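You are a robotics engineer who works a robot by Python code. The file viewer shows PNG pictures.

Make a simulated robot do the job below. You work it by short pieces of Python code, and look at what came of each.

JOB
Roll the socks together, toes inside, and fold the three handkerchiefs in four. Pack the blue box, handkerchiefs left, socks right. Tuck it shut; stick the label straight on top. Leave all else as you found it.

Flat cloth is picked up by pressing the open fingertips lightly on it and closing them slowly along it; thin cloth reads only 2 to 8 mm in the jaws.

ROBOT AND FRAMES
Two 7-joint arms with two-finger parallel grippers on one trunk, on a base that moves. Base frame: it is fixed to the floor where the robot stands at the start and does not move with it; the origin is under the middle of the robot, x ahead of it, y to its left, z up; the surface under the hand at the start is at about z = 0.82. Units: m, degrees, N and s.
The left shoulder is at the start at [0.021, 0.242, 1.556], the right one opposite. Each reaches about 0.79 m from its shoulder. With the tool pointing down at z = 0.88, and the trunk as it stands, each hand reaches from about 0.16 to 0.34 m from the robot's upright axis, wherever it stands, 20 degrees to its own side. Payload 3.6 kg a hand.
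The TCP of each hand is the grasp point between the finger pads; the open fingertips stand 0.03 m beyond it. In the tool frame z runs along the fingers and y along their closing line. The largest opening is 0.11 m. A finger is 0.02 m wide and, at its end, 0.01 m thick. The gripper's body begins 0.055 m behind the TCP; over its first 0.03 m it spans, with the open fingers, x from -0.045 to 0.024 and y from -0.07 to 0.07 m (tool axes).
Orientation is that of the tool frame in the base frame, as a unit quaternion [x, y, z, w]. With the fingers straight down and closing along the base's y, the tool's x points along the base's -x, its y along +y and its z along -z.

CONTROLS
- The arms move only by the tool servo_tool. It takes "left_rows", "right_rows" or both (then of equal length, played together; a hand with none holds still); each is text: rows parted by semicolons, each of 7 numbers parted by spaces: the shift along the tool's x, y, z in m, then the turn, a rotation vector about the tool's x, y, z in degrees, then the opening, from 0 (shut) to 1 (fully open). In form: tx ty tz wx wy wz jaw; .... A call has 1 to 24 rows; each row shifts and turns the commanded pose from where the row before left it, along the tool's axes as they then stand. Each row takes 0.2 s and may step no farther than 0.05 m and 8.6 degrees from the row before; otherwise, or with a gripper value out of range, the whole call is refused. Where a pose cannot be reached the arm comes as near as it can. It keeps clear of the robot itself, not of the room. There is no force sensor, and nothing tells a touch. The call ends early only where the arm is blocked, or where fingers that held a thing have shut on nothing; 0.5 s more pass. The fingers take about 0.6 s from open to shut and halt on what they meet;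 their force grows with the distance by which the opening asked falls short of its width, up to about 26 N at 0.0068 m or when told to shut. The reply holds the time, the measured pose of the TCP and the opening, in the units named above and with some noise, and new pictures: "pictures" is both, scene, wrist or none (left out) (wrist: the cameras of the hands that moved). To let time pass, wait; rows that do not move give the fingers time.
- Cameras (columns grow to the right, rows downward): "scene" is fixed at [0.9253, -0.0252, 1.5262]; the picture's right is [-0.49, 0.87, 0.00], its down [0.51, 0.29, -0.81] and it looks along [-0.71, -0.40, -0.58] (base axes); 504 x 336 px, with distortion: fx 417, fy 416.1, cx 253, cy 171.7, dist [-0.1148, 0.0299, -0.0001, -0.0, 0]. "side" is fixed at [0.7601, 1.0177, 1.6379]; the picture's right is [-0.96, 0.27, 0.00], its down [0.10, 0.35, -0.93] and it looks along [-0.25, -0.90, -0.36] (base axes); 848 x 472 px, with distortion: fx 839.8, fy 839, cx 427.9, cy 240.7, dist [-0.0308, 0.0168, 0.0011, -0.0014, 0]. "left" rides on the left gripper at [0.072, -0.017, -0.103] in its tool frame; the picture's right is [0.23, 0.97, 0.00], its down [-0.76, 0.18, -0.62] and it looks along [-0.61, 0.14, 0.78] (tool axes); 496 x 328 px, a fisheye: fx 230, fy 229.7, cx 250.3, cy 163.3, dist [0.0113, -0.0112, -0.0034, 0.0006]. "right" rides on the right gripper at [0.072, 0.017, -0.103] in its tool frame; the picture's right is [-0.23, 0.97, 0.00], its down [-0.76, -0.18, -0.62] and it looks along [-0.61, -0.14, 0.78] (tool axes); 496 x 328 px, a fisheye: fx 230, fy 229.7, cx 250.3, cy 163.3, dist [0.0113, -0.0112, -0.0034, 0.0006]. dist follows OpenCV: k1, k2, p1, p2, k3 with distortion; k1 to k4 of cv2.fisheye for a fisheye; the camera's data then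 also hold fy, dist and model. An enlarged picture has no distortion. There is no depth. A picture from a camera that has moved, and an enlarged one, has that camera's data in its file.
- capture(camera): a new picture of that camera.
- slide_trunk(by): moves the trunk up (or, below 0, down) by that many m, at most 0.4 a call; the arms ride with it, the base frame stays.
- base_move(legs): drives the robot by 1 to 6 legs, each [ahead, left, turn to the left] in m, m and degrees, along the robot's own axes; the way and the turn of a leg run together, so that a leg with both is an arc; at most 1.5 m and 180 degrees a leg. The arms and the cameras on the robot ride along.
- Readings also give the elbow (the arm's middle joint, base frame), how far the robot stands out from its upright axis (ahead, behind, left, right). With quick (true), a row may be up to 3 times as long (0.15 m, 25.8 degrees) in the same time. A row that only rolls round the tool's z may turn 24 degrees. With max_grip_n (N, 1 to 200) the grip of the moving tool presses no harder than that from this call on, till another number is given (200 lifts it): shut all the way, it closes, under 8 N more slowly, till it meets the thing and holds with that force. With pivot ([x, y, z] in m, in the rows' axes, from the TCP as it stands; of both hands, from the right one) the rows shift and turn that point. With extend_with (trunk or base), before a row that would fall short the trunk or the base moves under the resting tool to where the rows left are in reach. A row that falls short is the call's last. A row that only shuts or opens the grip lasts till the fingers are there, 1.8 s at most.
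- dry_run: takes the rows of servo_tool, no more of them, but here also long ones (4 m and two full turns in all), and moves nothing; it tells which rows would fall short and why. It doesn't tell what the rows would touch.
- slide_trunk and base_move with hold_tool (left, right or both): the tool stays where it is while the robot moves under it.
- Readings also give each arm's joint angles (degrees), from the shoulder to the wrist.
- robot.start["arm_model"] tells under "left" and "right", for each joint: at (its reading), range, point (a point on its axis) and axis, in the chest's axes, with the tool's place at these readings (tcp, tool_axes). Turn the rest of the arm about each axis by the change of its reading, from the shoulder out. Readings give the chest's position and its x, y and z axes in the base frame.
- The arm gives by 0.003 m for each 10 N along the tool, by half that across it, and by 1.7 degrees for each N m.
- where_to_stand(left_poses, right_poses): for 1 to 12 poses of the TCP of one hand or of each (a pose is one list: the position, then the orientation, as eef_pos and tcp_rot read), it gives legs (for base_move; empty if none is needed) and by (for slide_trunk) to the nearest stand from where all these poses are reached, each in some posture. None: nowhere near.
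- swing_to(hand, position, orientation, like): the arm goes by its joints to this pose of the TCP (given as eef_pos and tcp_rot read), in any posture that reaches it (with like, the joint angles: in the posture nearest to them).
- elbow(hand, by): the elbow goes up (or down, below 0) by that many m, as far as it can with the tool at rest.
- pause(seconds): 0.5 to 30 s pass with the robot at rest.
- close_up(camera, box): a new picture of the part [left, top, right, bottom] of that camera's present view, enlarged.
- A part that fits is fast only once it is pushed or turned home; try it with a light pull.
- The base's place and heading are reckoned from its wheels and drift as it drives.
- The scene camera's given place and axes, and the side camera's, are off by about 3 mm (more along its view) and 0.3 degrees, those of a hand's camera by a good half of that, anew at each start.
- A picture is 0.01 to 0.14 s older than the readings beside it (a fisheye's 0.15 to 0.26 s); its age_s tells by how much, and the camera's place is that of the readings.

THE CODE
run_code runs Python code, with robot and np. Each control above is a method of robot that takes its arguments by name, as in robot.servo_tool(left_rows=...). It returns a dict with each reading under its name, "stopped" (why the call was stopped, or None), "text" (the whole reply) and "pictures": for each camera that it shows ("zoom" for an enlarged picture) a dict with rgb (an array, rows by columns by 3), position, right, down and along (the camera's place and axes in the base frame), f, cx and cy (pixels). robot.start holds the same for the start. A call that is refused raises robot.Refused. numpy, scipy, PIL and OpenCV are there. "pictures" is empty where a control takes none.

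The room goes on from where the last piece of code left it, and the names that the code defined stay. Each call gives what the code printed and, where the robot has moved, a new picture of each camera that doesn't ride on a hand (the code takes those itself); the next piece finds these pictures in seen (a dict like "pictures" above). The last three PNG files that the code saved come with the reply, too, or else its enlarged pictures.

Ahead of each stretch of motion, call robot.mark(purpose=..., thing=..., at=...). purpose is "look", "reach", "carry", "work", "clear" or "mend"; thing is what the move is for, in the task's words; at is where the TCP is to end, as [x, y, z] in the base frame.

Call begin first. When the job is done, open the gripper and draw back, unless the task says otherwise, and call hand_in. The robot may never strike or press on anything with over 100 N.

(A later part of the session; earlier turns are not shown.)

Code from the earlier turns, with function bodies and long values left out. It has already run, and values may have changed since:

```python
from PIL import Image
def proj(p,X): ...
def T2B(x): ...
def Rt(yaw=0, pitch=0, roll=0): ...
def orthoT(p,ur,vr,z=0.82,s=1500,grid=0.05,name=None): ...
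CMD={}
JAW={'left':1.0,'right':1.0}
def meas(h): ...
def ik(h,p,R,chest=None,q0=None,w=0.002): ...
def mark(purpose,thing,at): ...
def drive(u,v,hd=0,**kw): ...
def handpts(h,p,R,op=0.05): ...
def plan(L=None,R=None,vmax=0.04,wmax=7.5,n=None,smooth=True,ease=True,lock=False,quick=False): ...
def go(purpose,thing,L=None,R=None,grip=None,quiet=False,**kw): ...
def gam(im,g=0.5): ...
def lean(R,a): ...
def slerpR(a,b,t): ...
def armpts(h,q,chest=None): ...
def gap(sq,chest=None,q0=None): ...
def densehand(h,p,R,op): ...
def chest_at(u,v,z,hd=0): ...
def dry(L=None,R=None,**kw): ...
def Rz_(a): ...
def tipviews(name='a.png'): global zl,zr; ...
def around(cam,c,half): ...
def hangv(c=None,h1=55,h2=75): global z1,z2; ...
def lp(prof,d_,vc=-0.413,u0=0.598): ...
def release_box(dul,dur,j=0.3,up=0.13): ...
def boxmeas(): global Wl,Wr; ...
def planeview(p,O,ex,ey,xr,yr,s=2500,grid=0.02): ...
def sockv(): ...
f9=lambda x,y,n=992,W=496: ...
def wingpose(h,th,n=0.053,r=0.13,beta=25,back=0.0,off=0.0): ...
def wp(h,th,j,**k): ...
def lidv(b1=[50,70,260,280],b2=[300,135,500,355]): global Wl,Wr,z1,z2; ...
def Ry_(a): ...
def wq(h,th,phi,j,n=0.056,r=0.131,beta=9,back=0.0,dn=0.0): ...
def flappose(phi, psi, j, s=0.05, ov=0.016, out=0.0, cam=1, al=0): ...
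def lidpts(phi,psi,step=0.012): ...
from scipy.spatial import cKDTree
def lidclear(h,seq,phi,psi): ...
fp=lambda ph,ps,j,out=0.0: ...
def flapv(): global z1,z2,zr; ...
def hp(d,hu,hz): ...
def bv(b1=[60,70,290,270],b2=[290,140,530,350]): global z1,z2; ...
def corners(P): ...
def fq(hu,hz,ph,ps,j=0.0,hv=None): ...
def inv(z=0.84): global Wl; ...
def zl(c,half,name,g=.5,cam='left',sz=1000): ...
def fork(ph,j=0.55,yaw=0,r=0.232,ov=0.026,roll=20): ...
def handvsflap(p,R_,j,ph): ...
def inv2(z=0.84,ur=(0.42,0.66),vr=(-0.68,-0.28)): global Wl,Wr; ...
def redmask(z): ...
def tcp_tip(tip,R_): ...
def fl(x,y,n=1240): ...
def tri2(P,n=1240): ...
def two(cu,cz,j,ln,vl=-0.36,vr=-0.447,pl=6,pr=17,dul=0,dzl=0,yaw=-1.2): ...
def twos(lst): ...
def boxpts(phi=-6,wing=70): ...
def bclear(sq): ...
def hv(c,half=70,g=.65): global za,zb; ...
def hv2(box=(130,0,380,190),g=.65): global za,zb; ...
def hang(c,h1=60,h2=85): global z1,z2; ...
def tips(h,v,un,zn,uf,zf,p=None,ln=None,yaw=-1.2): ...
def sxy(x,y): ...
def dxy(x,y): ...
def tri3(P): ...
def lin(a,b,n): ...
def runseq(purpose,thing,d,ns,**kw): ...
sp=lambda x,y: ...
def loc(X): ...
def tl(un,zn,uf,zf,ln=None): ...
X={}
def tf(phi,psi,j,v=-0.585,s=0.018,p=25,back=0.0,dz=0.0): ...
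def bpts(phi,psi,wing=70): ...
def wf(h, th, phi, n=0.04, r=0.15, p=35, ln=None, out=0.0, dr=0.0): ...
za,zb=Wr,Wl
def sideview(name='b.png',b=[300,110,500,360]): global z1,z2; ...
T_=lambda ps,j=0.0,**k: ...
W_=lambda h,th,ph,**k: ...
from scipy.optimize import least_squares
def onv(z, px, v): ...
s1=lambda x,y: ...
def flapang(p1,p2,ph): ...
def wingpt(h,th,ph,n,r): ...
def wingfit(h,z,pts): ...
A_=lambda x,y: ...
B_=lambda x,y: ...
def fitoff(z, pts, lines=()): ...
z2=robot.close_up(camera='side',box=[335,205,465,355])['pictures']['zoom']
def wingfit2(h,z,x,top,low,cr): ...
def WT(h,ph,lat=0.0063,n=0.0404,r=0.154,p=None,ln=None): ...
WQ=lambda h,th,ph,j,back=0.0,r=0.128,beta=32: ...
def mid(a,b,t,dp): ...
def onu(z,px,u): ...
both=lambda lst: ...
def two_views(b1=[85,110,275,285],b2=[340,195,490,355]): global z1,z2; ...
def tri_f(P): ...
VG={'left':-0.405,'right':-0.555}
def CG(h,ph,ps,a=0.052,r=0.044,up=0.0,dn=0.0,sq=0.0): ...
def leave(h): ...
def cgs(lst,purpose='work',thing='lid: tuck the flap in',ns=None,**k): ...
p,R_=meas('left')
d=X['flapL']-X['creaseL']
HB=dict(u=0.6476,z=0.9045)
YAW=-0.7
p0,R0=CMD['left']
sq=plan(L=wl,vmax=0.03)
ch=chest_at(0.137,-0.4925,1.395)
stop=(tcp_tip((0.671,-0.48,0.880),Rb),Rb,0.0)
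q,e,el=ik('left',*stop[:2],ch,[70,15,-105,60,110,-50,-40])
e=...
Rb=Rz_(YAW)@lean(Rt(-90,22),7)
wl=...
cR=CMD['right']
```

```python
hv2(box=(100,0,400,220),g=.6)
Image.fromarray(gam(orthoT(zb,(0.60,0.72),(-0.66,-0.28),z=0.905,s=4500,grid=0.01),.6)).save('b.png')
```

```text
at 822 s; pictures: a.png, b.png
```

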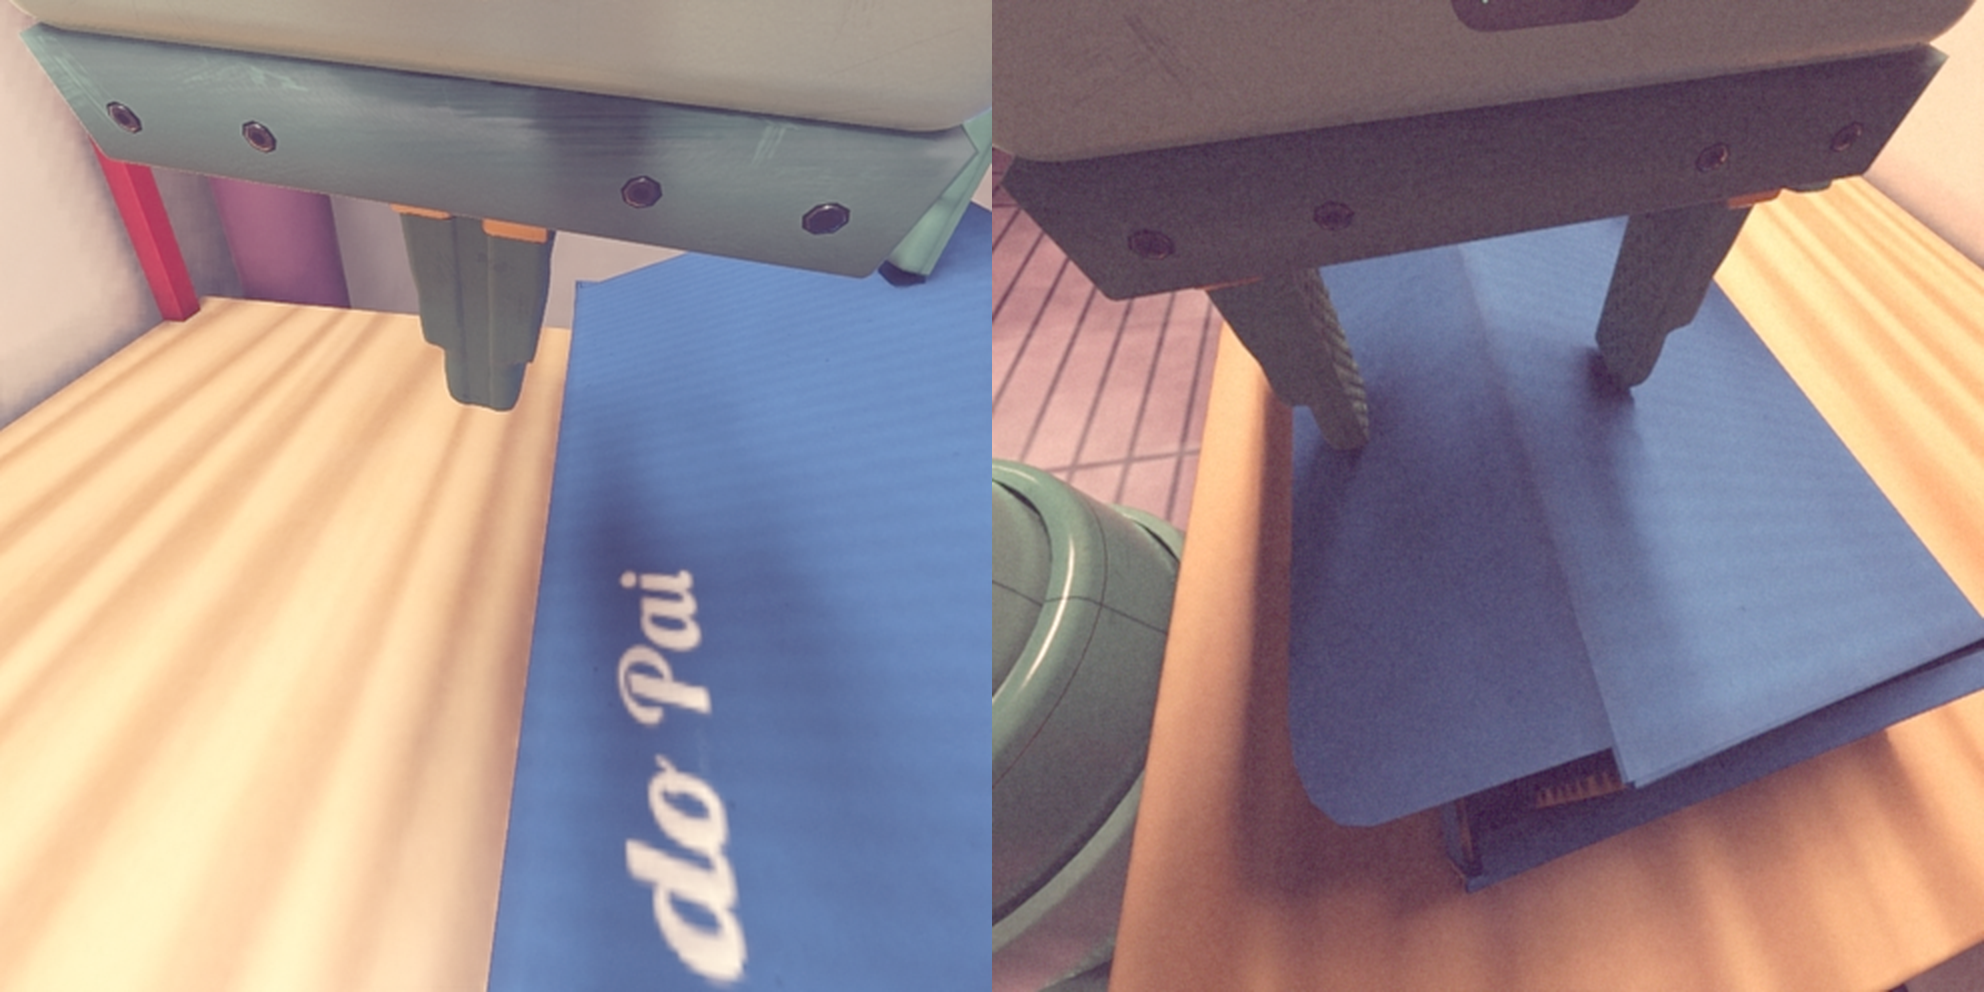

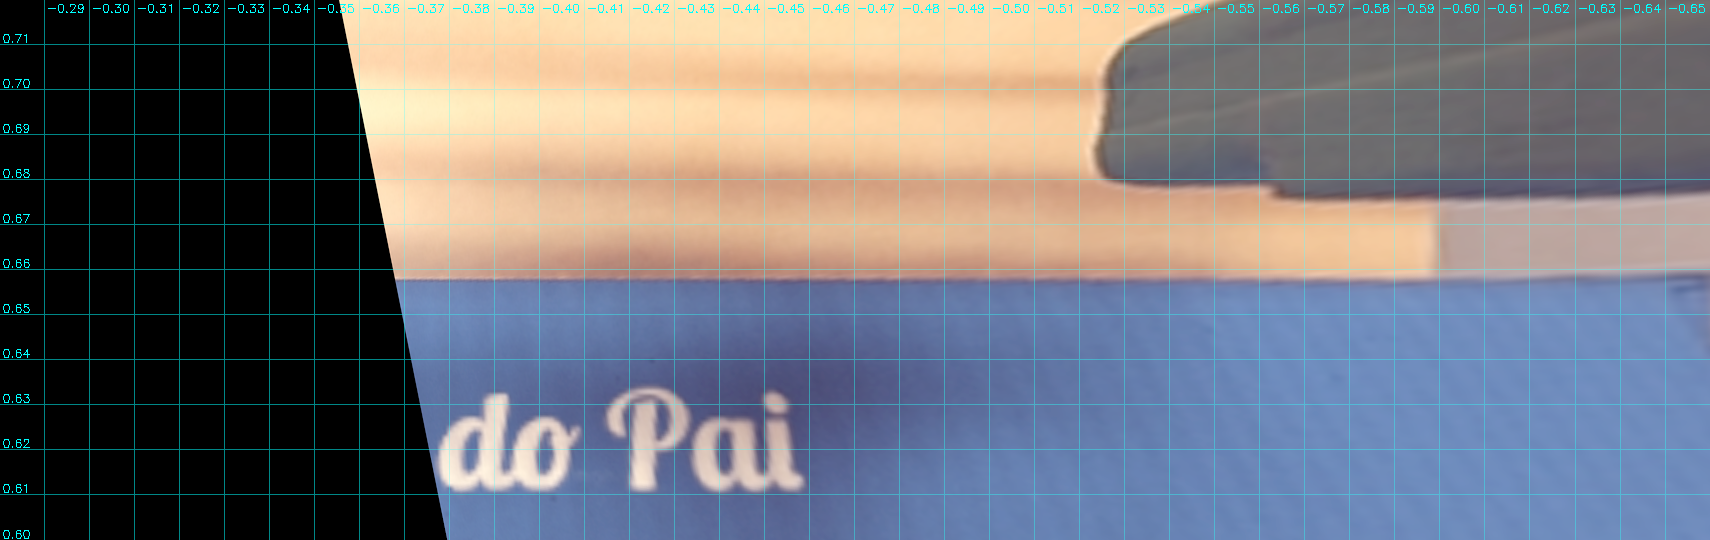

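```python
YAW=-0.2;Rb=Rz_(YAW)@lean(Rt(-90,22),7)
st=lambda u,z,v=-0.495:(tcp_tip((u,v,z),Rb),Rb,0.0)
go('mend','blue box: stop it sliding back',L=[st(0.678,0.93,-0.485),st(0.679,0.89),st(0.669,0.884)],vmax=0.018)
def CG(h,ph,ps,a=0.052,r=0.044,up=0.0,dn=0.0,da=0.0):
    v=VG[h];H=np.array([HB['u'],HB['z']]);f,d=np.radians(ph),np.radians(ph+ps)
    C=H+0.1875*np.array([-np.sin(f),np.cos(f)]);A=C+a*np.array([np.sin(f),-np.cos(f)])+da*np.array([np.cos(f),np.sin(f)]);B=C+r*np.array([-np.sin(d),np.cos(d)])
    B=B+dn*np.array([np.cos(d),np.sin(d)])
    p,R_,j=tips(h,v,B[0],B[1],A[0],A[1],p=5,yaw=YAW)
    return p-up*R_[:,2],R_,j
HB=dict(u=0.650,z=0.9045)
p,R_=meas('right');print('B now',(p+R_@[0.01,0.036,0.03]).round(4),(p+R_@[0.01,-0.036,0.03]).round(4))
for a in[(65.5,66),(65.5,70)]:
    w=CG('right',*a,a=0.04,da=0.004);print(a,(w[0]+w[1]@[0.01,w[2]*0.055,0.03]).round(4),(w[0]+w[1]@[0.01,-w[2]*0.055,0.03]).round(4))
two_views([80,115,270,290],[325,205,485,360])
```

```text
t 824.0 stopped None base [ 0.1375 -0.4958] 0.0 chest z 1.395
  left [ 0.665  -0.4838  0.9122] [-73.6  23.1  17.8] open 0.0 err mm [-0.7 -0.1  0.6] 0.2 q [62.4, 1.8, -102.3, 37.5, 112.0, -47.9, -49.4] elb [ 0.44 -0.27  1.24]
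  right [ 0.4756 -0.5566  0.9922] [ 29.   10.1 -60.4] open 0.0724 err mm [-0.3  0.4  0.1] 0.0 q [86.6, 16.9, -128.3, 111.4, 73.0, -62.7, 37.5] elb [ 0.47 -0.8   1.35]
B now [ 0.4445 -0.5634  0.9563] [ 0.5157 -0.5647  0.9673]
(65.5, 66) [ 0.4466 -0.5648  0.9531] [ 0.5176 -0.5651  0.9693]
(65.5, 70) [ 0.4487 -0.5648  0.9509] [ 0.5176 -0.5651  0.9693]
at 824 s; pictures: scene, side, a.png, b.png
```

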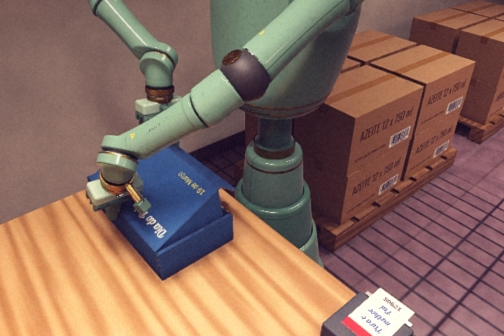

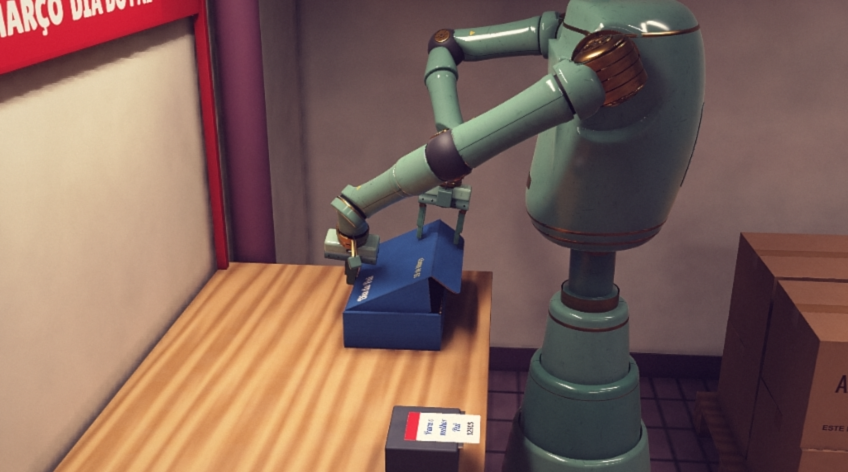

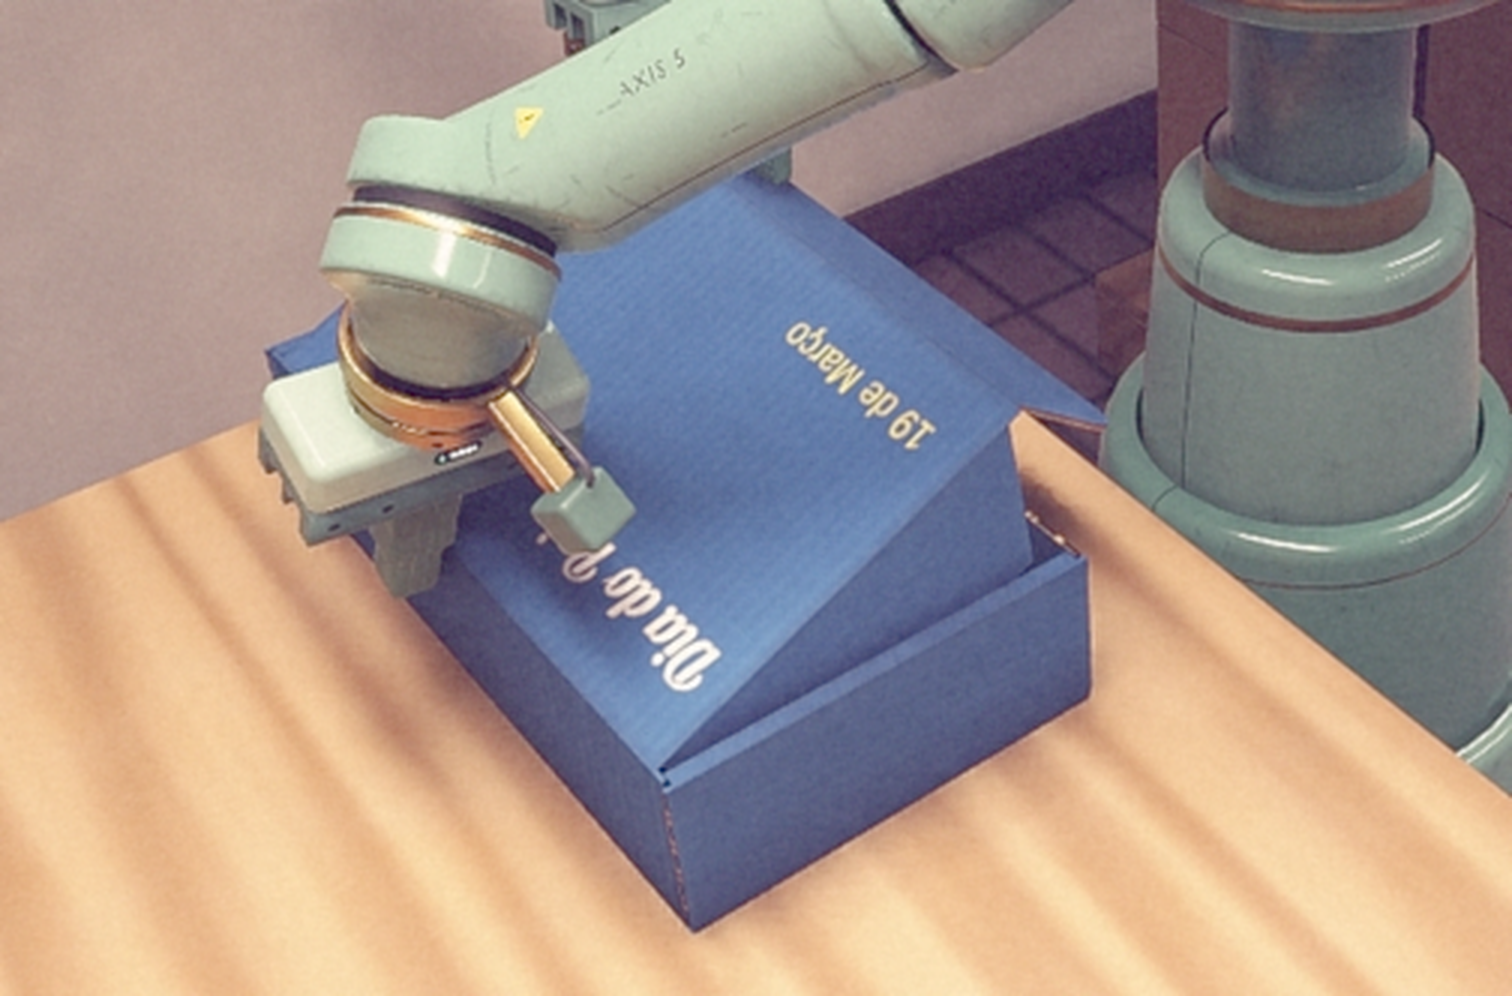

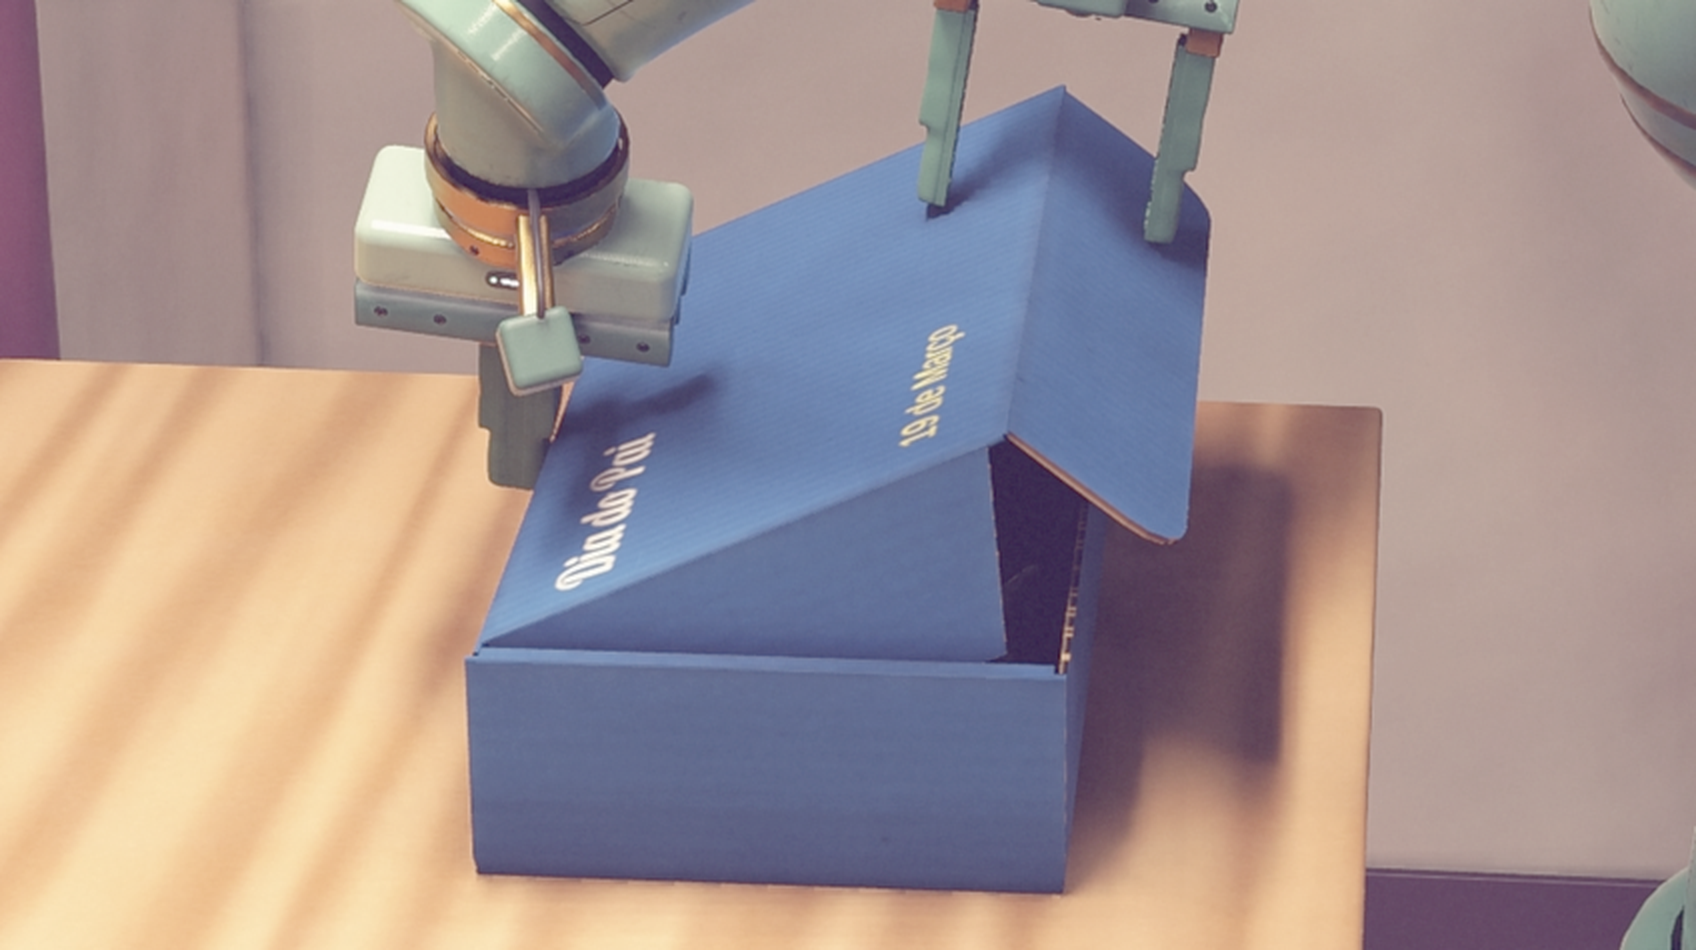

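```python
HB=dict(u=0.652,z=0.9045)
def cgr(lst,ns=None,purpose='work',thing='lid: tuck the flap in',**k):
    return runseq(purpose,thing,{'right':[CG('right',*a[:2],**(a[2] if len(a)>2 else k)) for a in lst]},ns or [1]*len(lst))
cgr([(65.5,65),(65.3,72),(65,78),(64.5,84),(64,90)],ns=[1,2,1,1,1],a=0.042,da=0.002)
two_views([80,115,270,290],[325,205,485,360]);zl((0.46,-0.60,0.95),110,'c.png',g=.55,cam='right');
```

```text
t 825.7 stopped None base [ 0.1375 -0.4958] 0.0 chest z 1.395
  left [ 0.6662 -0.4831  0.9126] [-73.3  23.   18. ] open 0.0 err mm [0.6 0.7 1. ] 0.3 q [62.3, 1.6, -102.1, 36.8, 112.2, -48.1, -49.9] elb [ 0.44 -0.27  1.24]
  right [ 0.4797 -0.5578  0.9876] [ 12.9  21.7 -77.8] open 0.0631 err mm [-2.4 -0.2  0.3] 0.5 q [80.9, 18.0, -127.0, 115.1, 57.4, -75.6, 50.6] elb [ 0.46 -0.81  1.32]
at 826 s; pictures: scene, side, a.png, b.png, c.png
```

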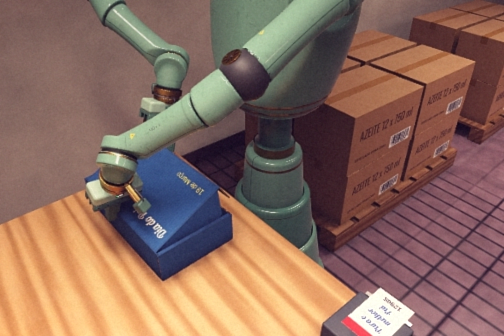

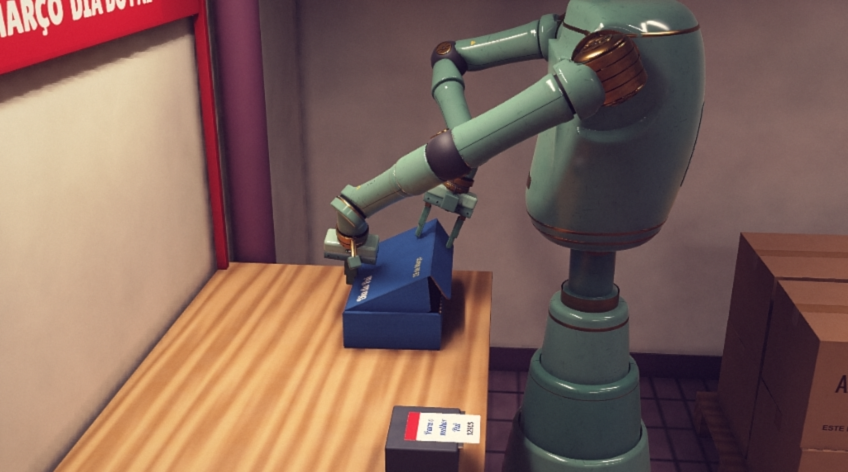

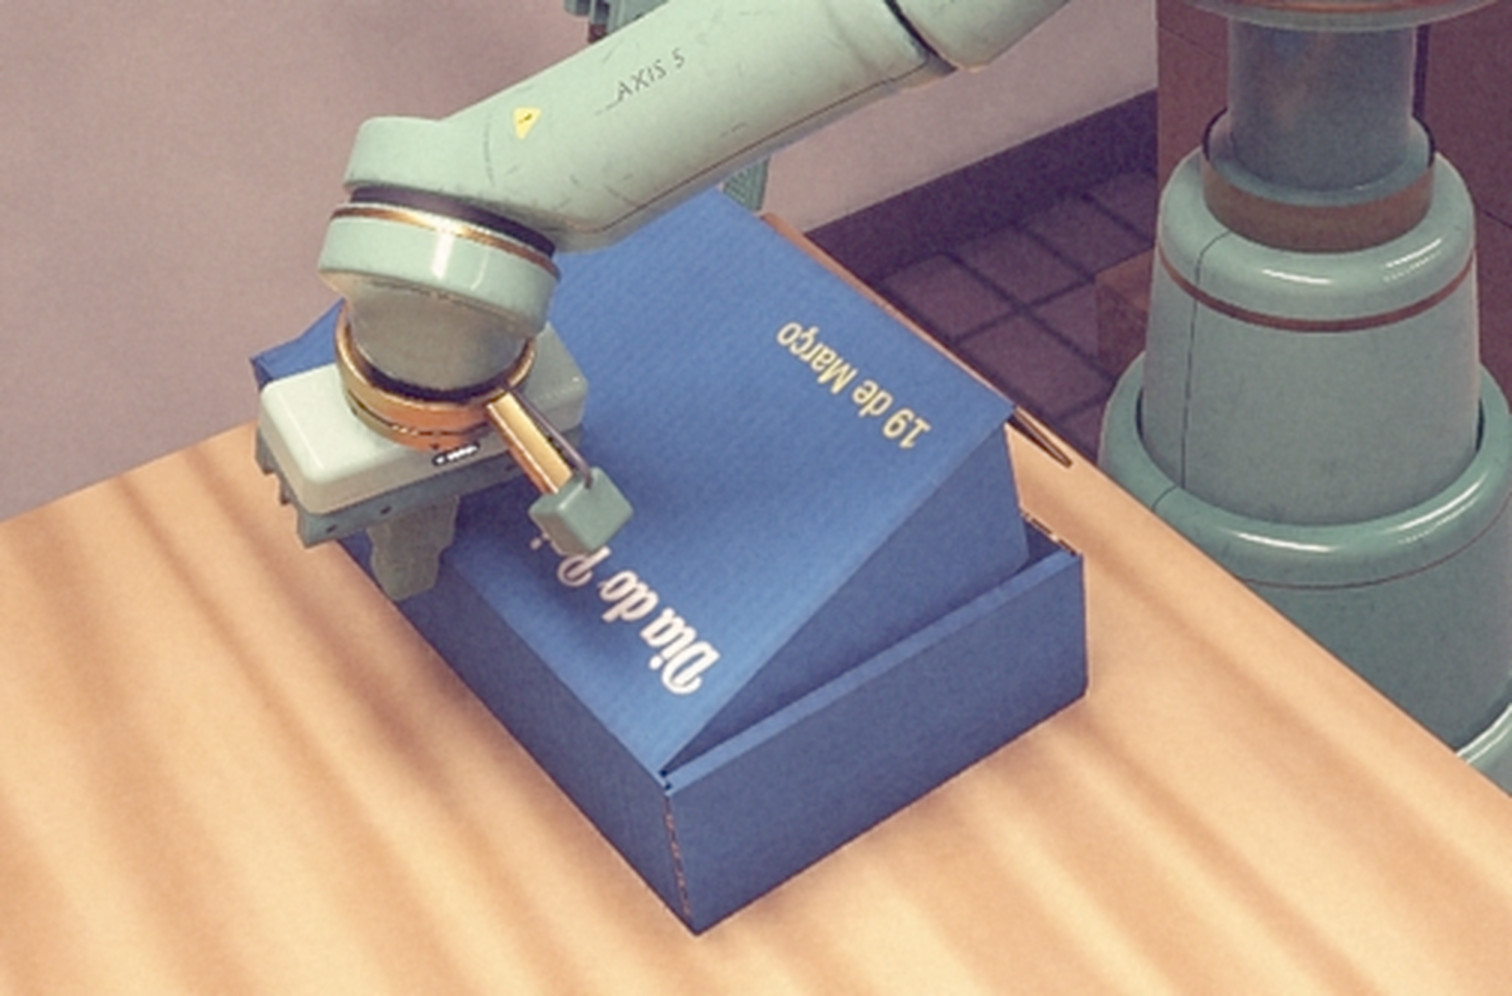

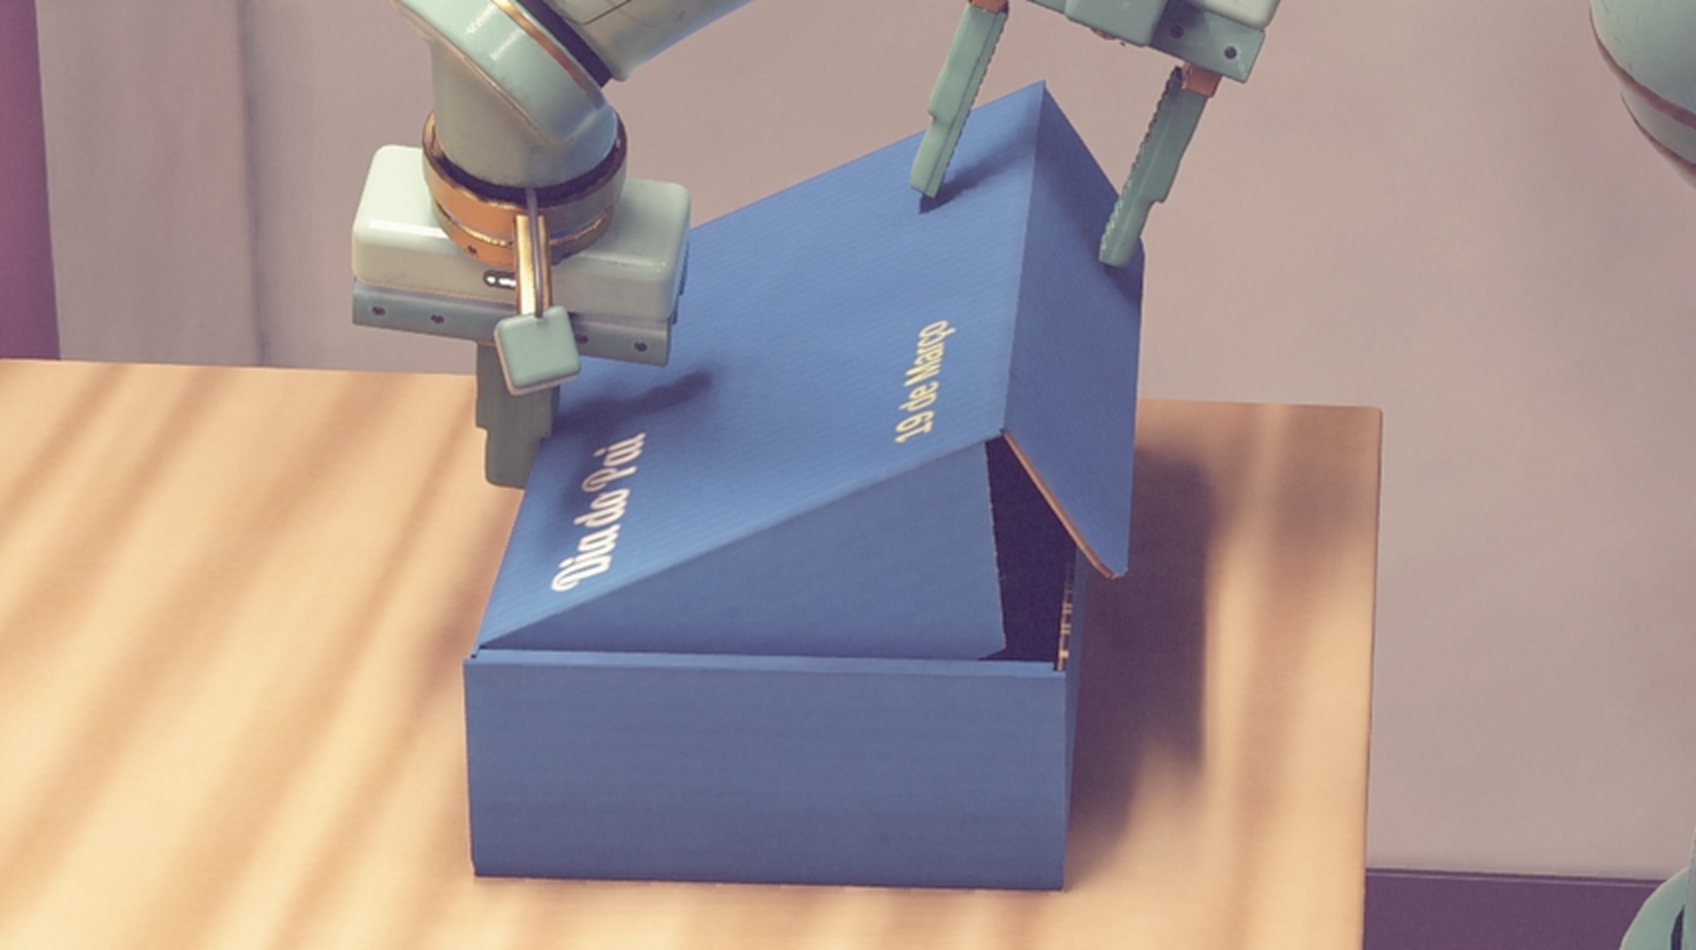

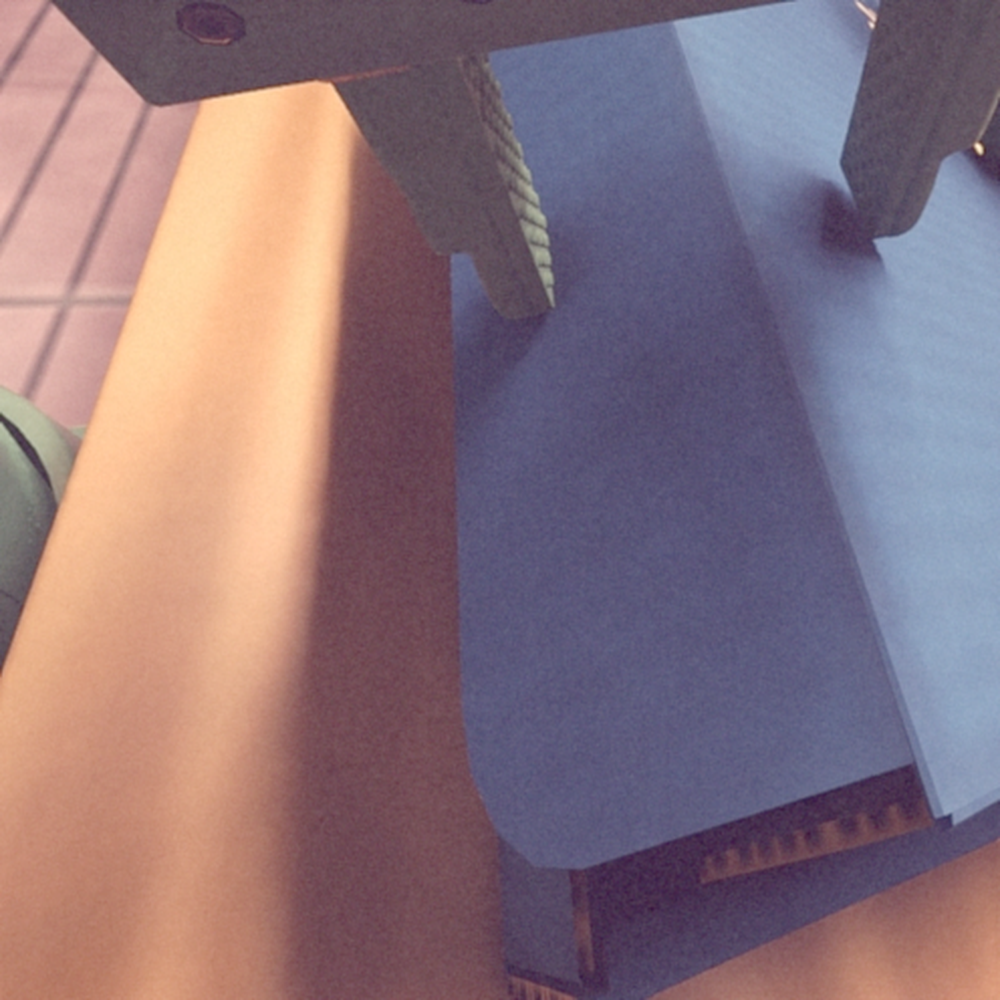

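```python
s2=lambda x,y:(np.array([x,y])+.5)/2-.5
def flapstate(hinge,cL,cR,edge,FL):
    H=onv(z2,s2(*hinge),-0.289);C=onv(z2,s2(*cL),-0.290);Cr=onv(z2,s2(*cR),-0.626);F=onv(z2,s2(*FL),-0.277)
    print('hinge',H.round(4),'cL',C.round(4),'cR',Cr.round(4),'front',F.round(4),'phi',np.degrees(np.arctan2(H[0]-C[0],C[2]-H[2])).round(1))
    for p in edge:
        def f(x):
            t=(x[1]+0.290)/(-0.336);c=C*(1-t)+Cr*t
            return proj(z2,T2B(c+0.0715*np.array([-np.sin(np.radians(x[0])),0,np.cos(np.radians(x[0]))])))-s2(*p)
        r=least_squares(f,[150,-0.4]);t=(r.x[1]+0.290)/(-0.336);c=C*(1-t)+Cr*t
        print(' delta,v',r.x.round(3),'tip',(c+0.0715*np.array([-np.sin(np.radians(r.x[0])),0,np.cos(np.radians(r.x[0]))])).round(4))
flapstate((481,645),(1001,432),(1043,82),[(1128,560),(1135,410),(1144,265)],(1066,675))
tri_f({'BR':((250,358),(618,262)),'BL':((670,795),(465,660)),'FL':((1083,557),(1066,675))})
```

```text
hinge [ 0.6456 -0.289   0.8986] cL [ 0.4747 -0.29    0.9798] cR [ 0.4831 -0.626   0.9789] front [ 0.4527 -0.277   0.9006] phi 64.6
 delta,v [145.541  -0.323] tip [ 0.4351 -0.323   0.9208]
 delta,v [146.167  -0.45 ] tip [ 0.4389 -0.4498  0.92  ]
 delta,v [146.02   -0.589] tip [ 0.4422 -0.5891  0.9197]
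BR [ 0.654  -0.6541  0.8868] [0.0024, 0.0024]
BL [ 0.6486 -0.2729  0.9002] [0.0008, 0.0008]
FL [ 0.4534 -0.2796  0.8984] [0.001, 0.001]
at 826 s; pictures: none, as the robot has not moved
```

```python
HB=dict(u=0.658,z=0.9045);VG['right']=-0.553
cgr([(64,88),(64,94),(64,100),(64,106)],ns=[1,1,1,2],a=0.046,da=0.002)
two_views([80,115,270,290],[325,205,485,360]);zl((0.46,-0.60,0.94),110,'c.png',g=.55,cam='right');
```

```text
t 827.4 stopped None base [ 0.1375 -0.4958] 0.0 chest z 1.395
  left [ 0.667  -0.4823  0.9125] [-72.9  23.   18.4] open 0.0 err mm [1.3 1.5 0.9] 0.3 q [62.4, 1.6, -102.1, 36.7, 112.1, -48.1, -49.8] elb [ 0.44 -0.27  1.24]
  right [ 0.4902 -0.5562  0.984 ] [ 10.2  26.7 -80.6] open 0.0555 err mm [-3.2 -0.6  0.6] 0.4 q [79.0, 17.4, -127.3, 114.1, 52.3, -79.5, 54.2] elb [ 0.46 -0.81  1.31]
at 827 s; pictures: scene, side, a.png, b.png, c.png
```

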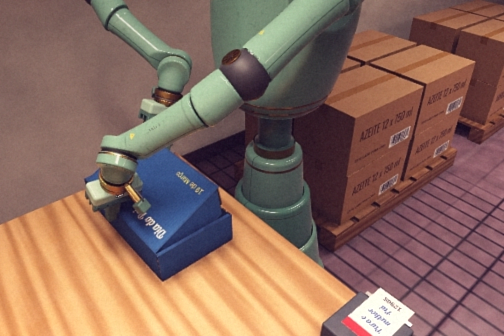

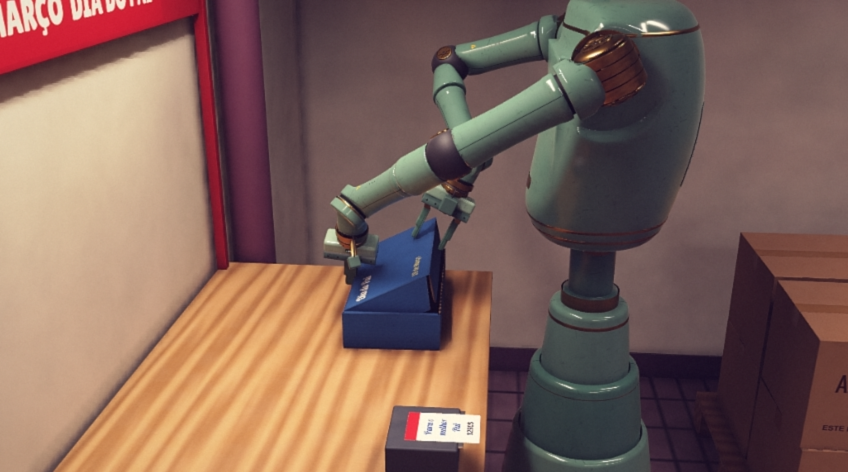

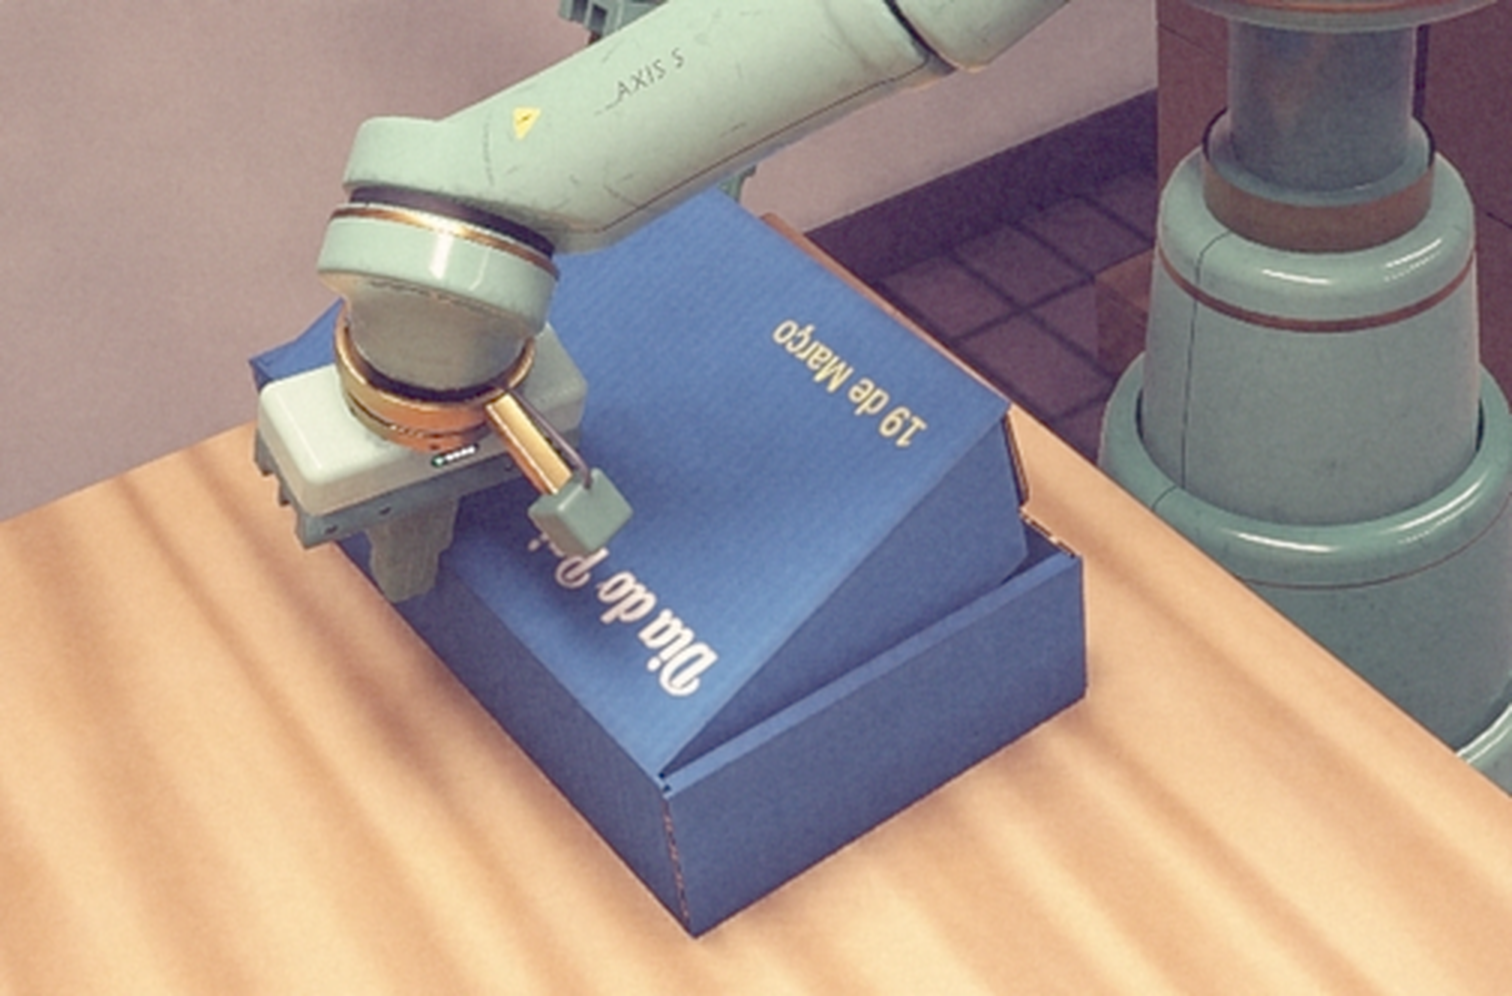

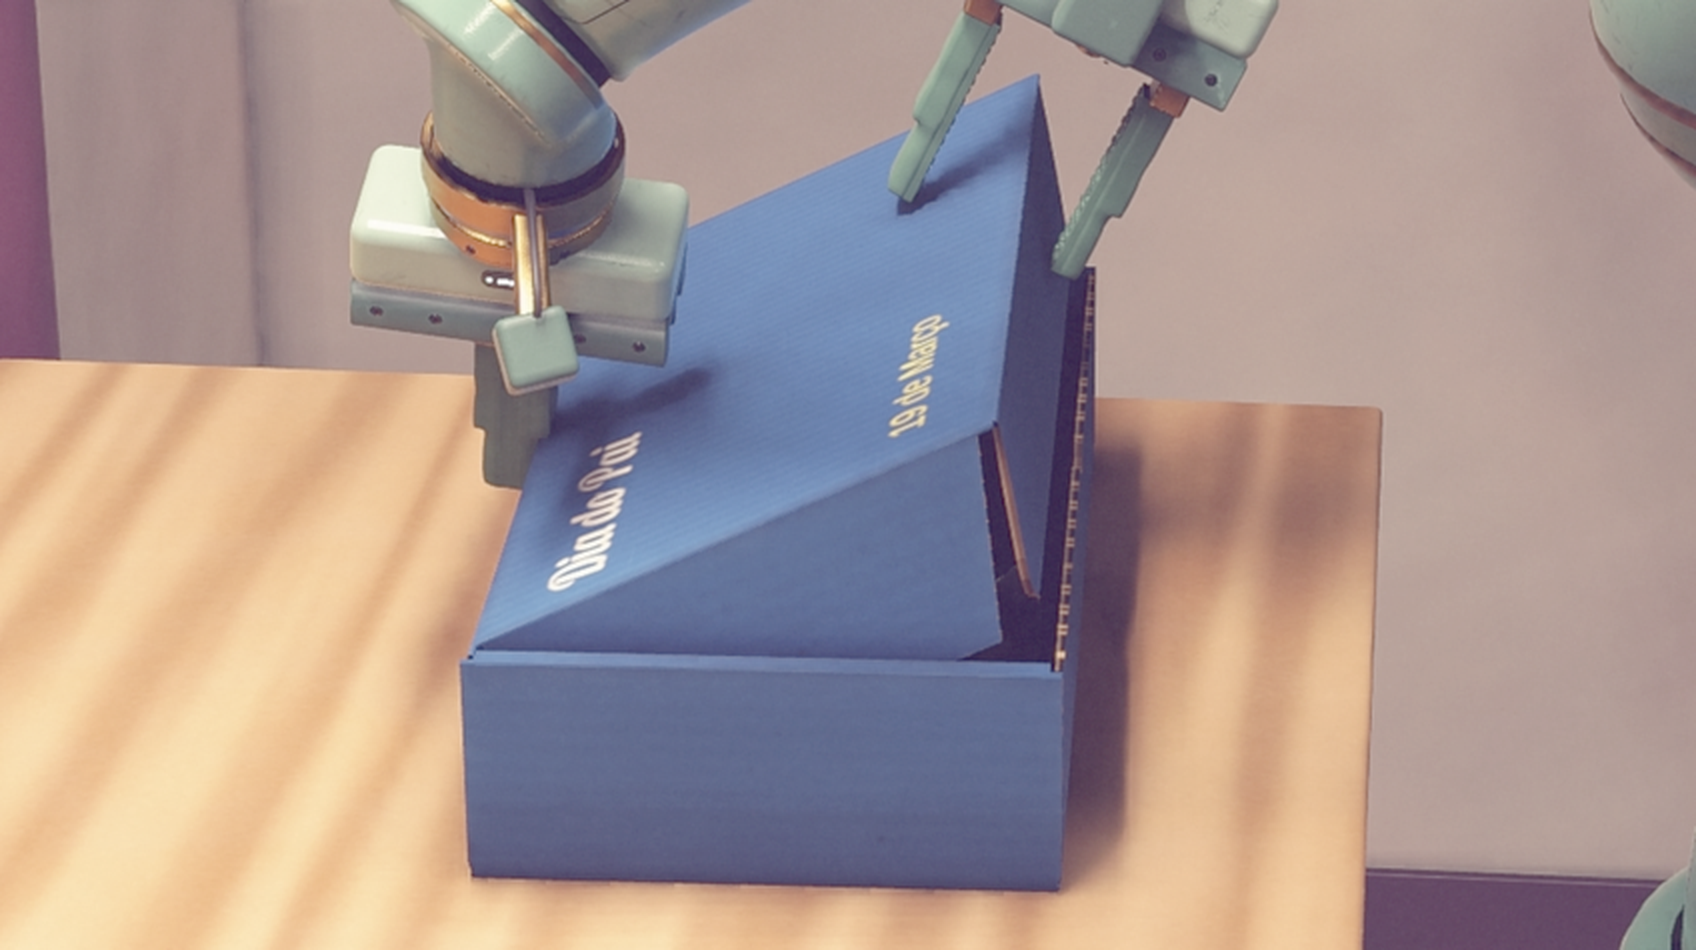

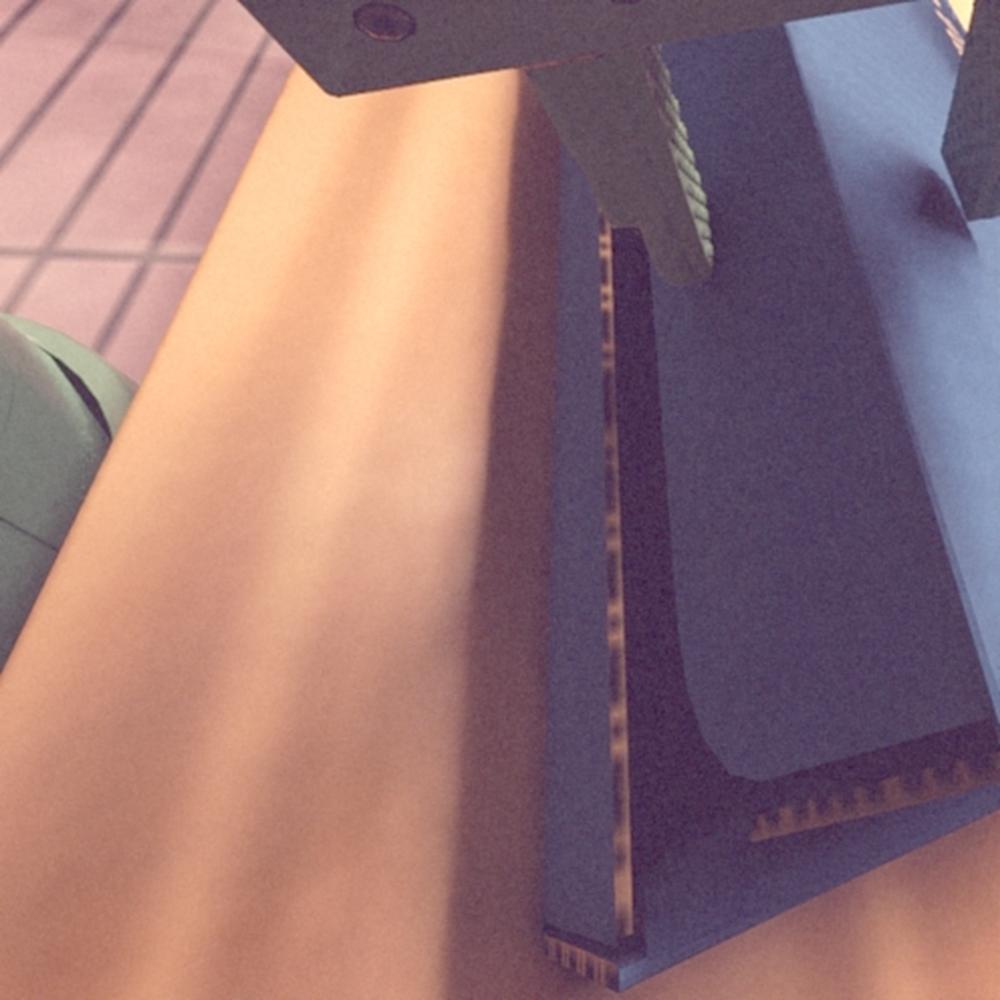

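```python
cgr([(66,106),(68.5,106),(71,105),(73,104)],ns=[1,1,1,2],a=0.046,da=0.001)
two_views([80,115,270,290],[325,205,485,360]);zl((0.46,-0.60,0.92),110,'c.png',g=.55,cam='right');
```

```text
t 828.7 stopped None base [ 0.1375 -0.4958] 0.0 chest z 1.3955
  left [ 0.6671 -0.4822  0.9125] [-72.9  23.   18.4] open 0.0 err mm [1.4 1.5 0.9] 0.3 q [62.3, 1.5, -102.0, 36.5, 112.2, -48.0, -50.1] elb [ 0.44 -0.27  1.24]
  right [ 0.4802 -0.5556  0.957 ] [  8.3  33.9 -82.7] open 0.0555 err mm [-2.8 -0.   0.3] 0.6 q [69.5, 17.7, -126.5, 111.9, 41.3, -88.1, 59.4] elb [ 0.44 -0.81  1.27]
at 829 s; pictures: scene, side, a.png, b.png, c.png
```

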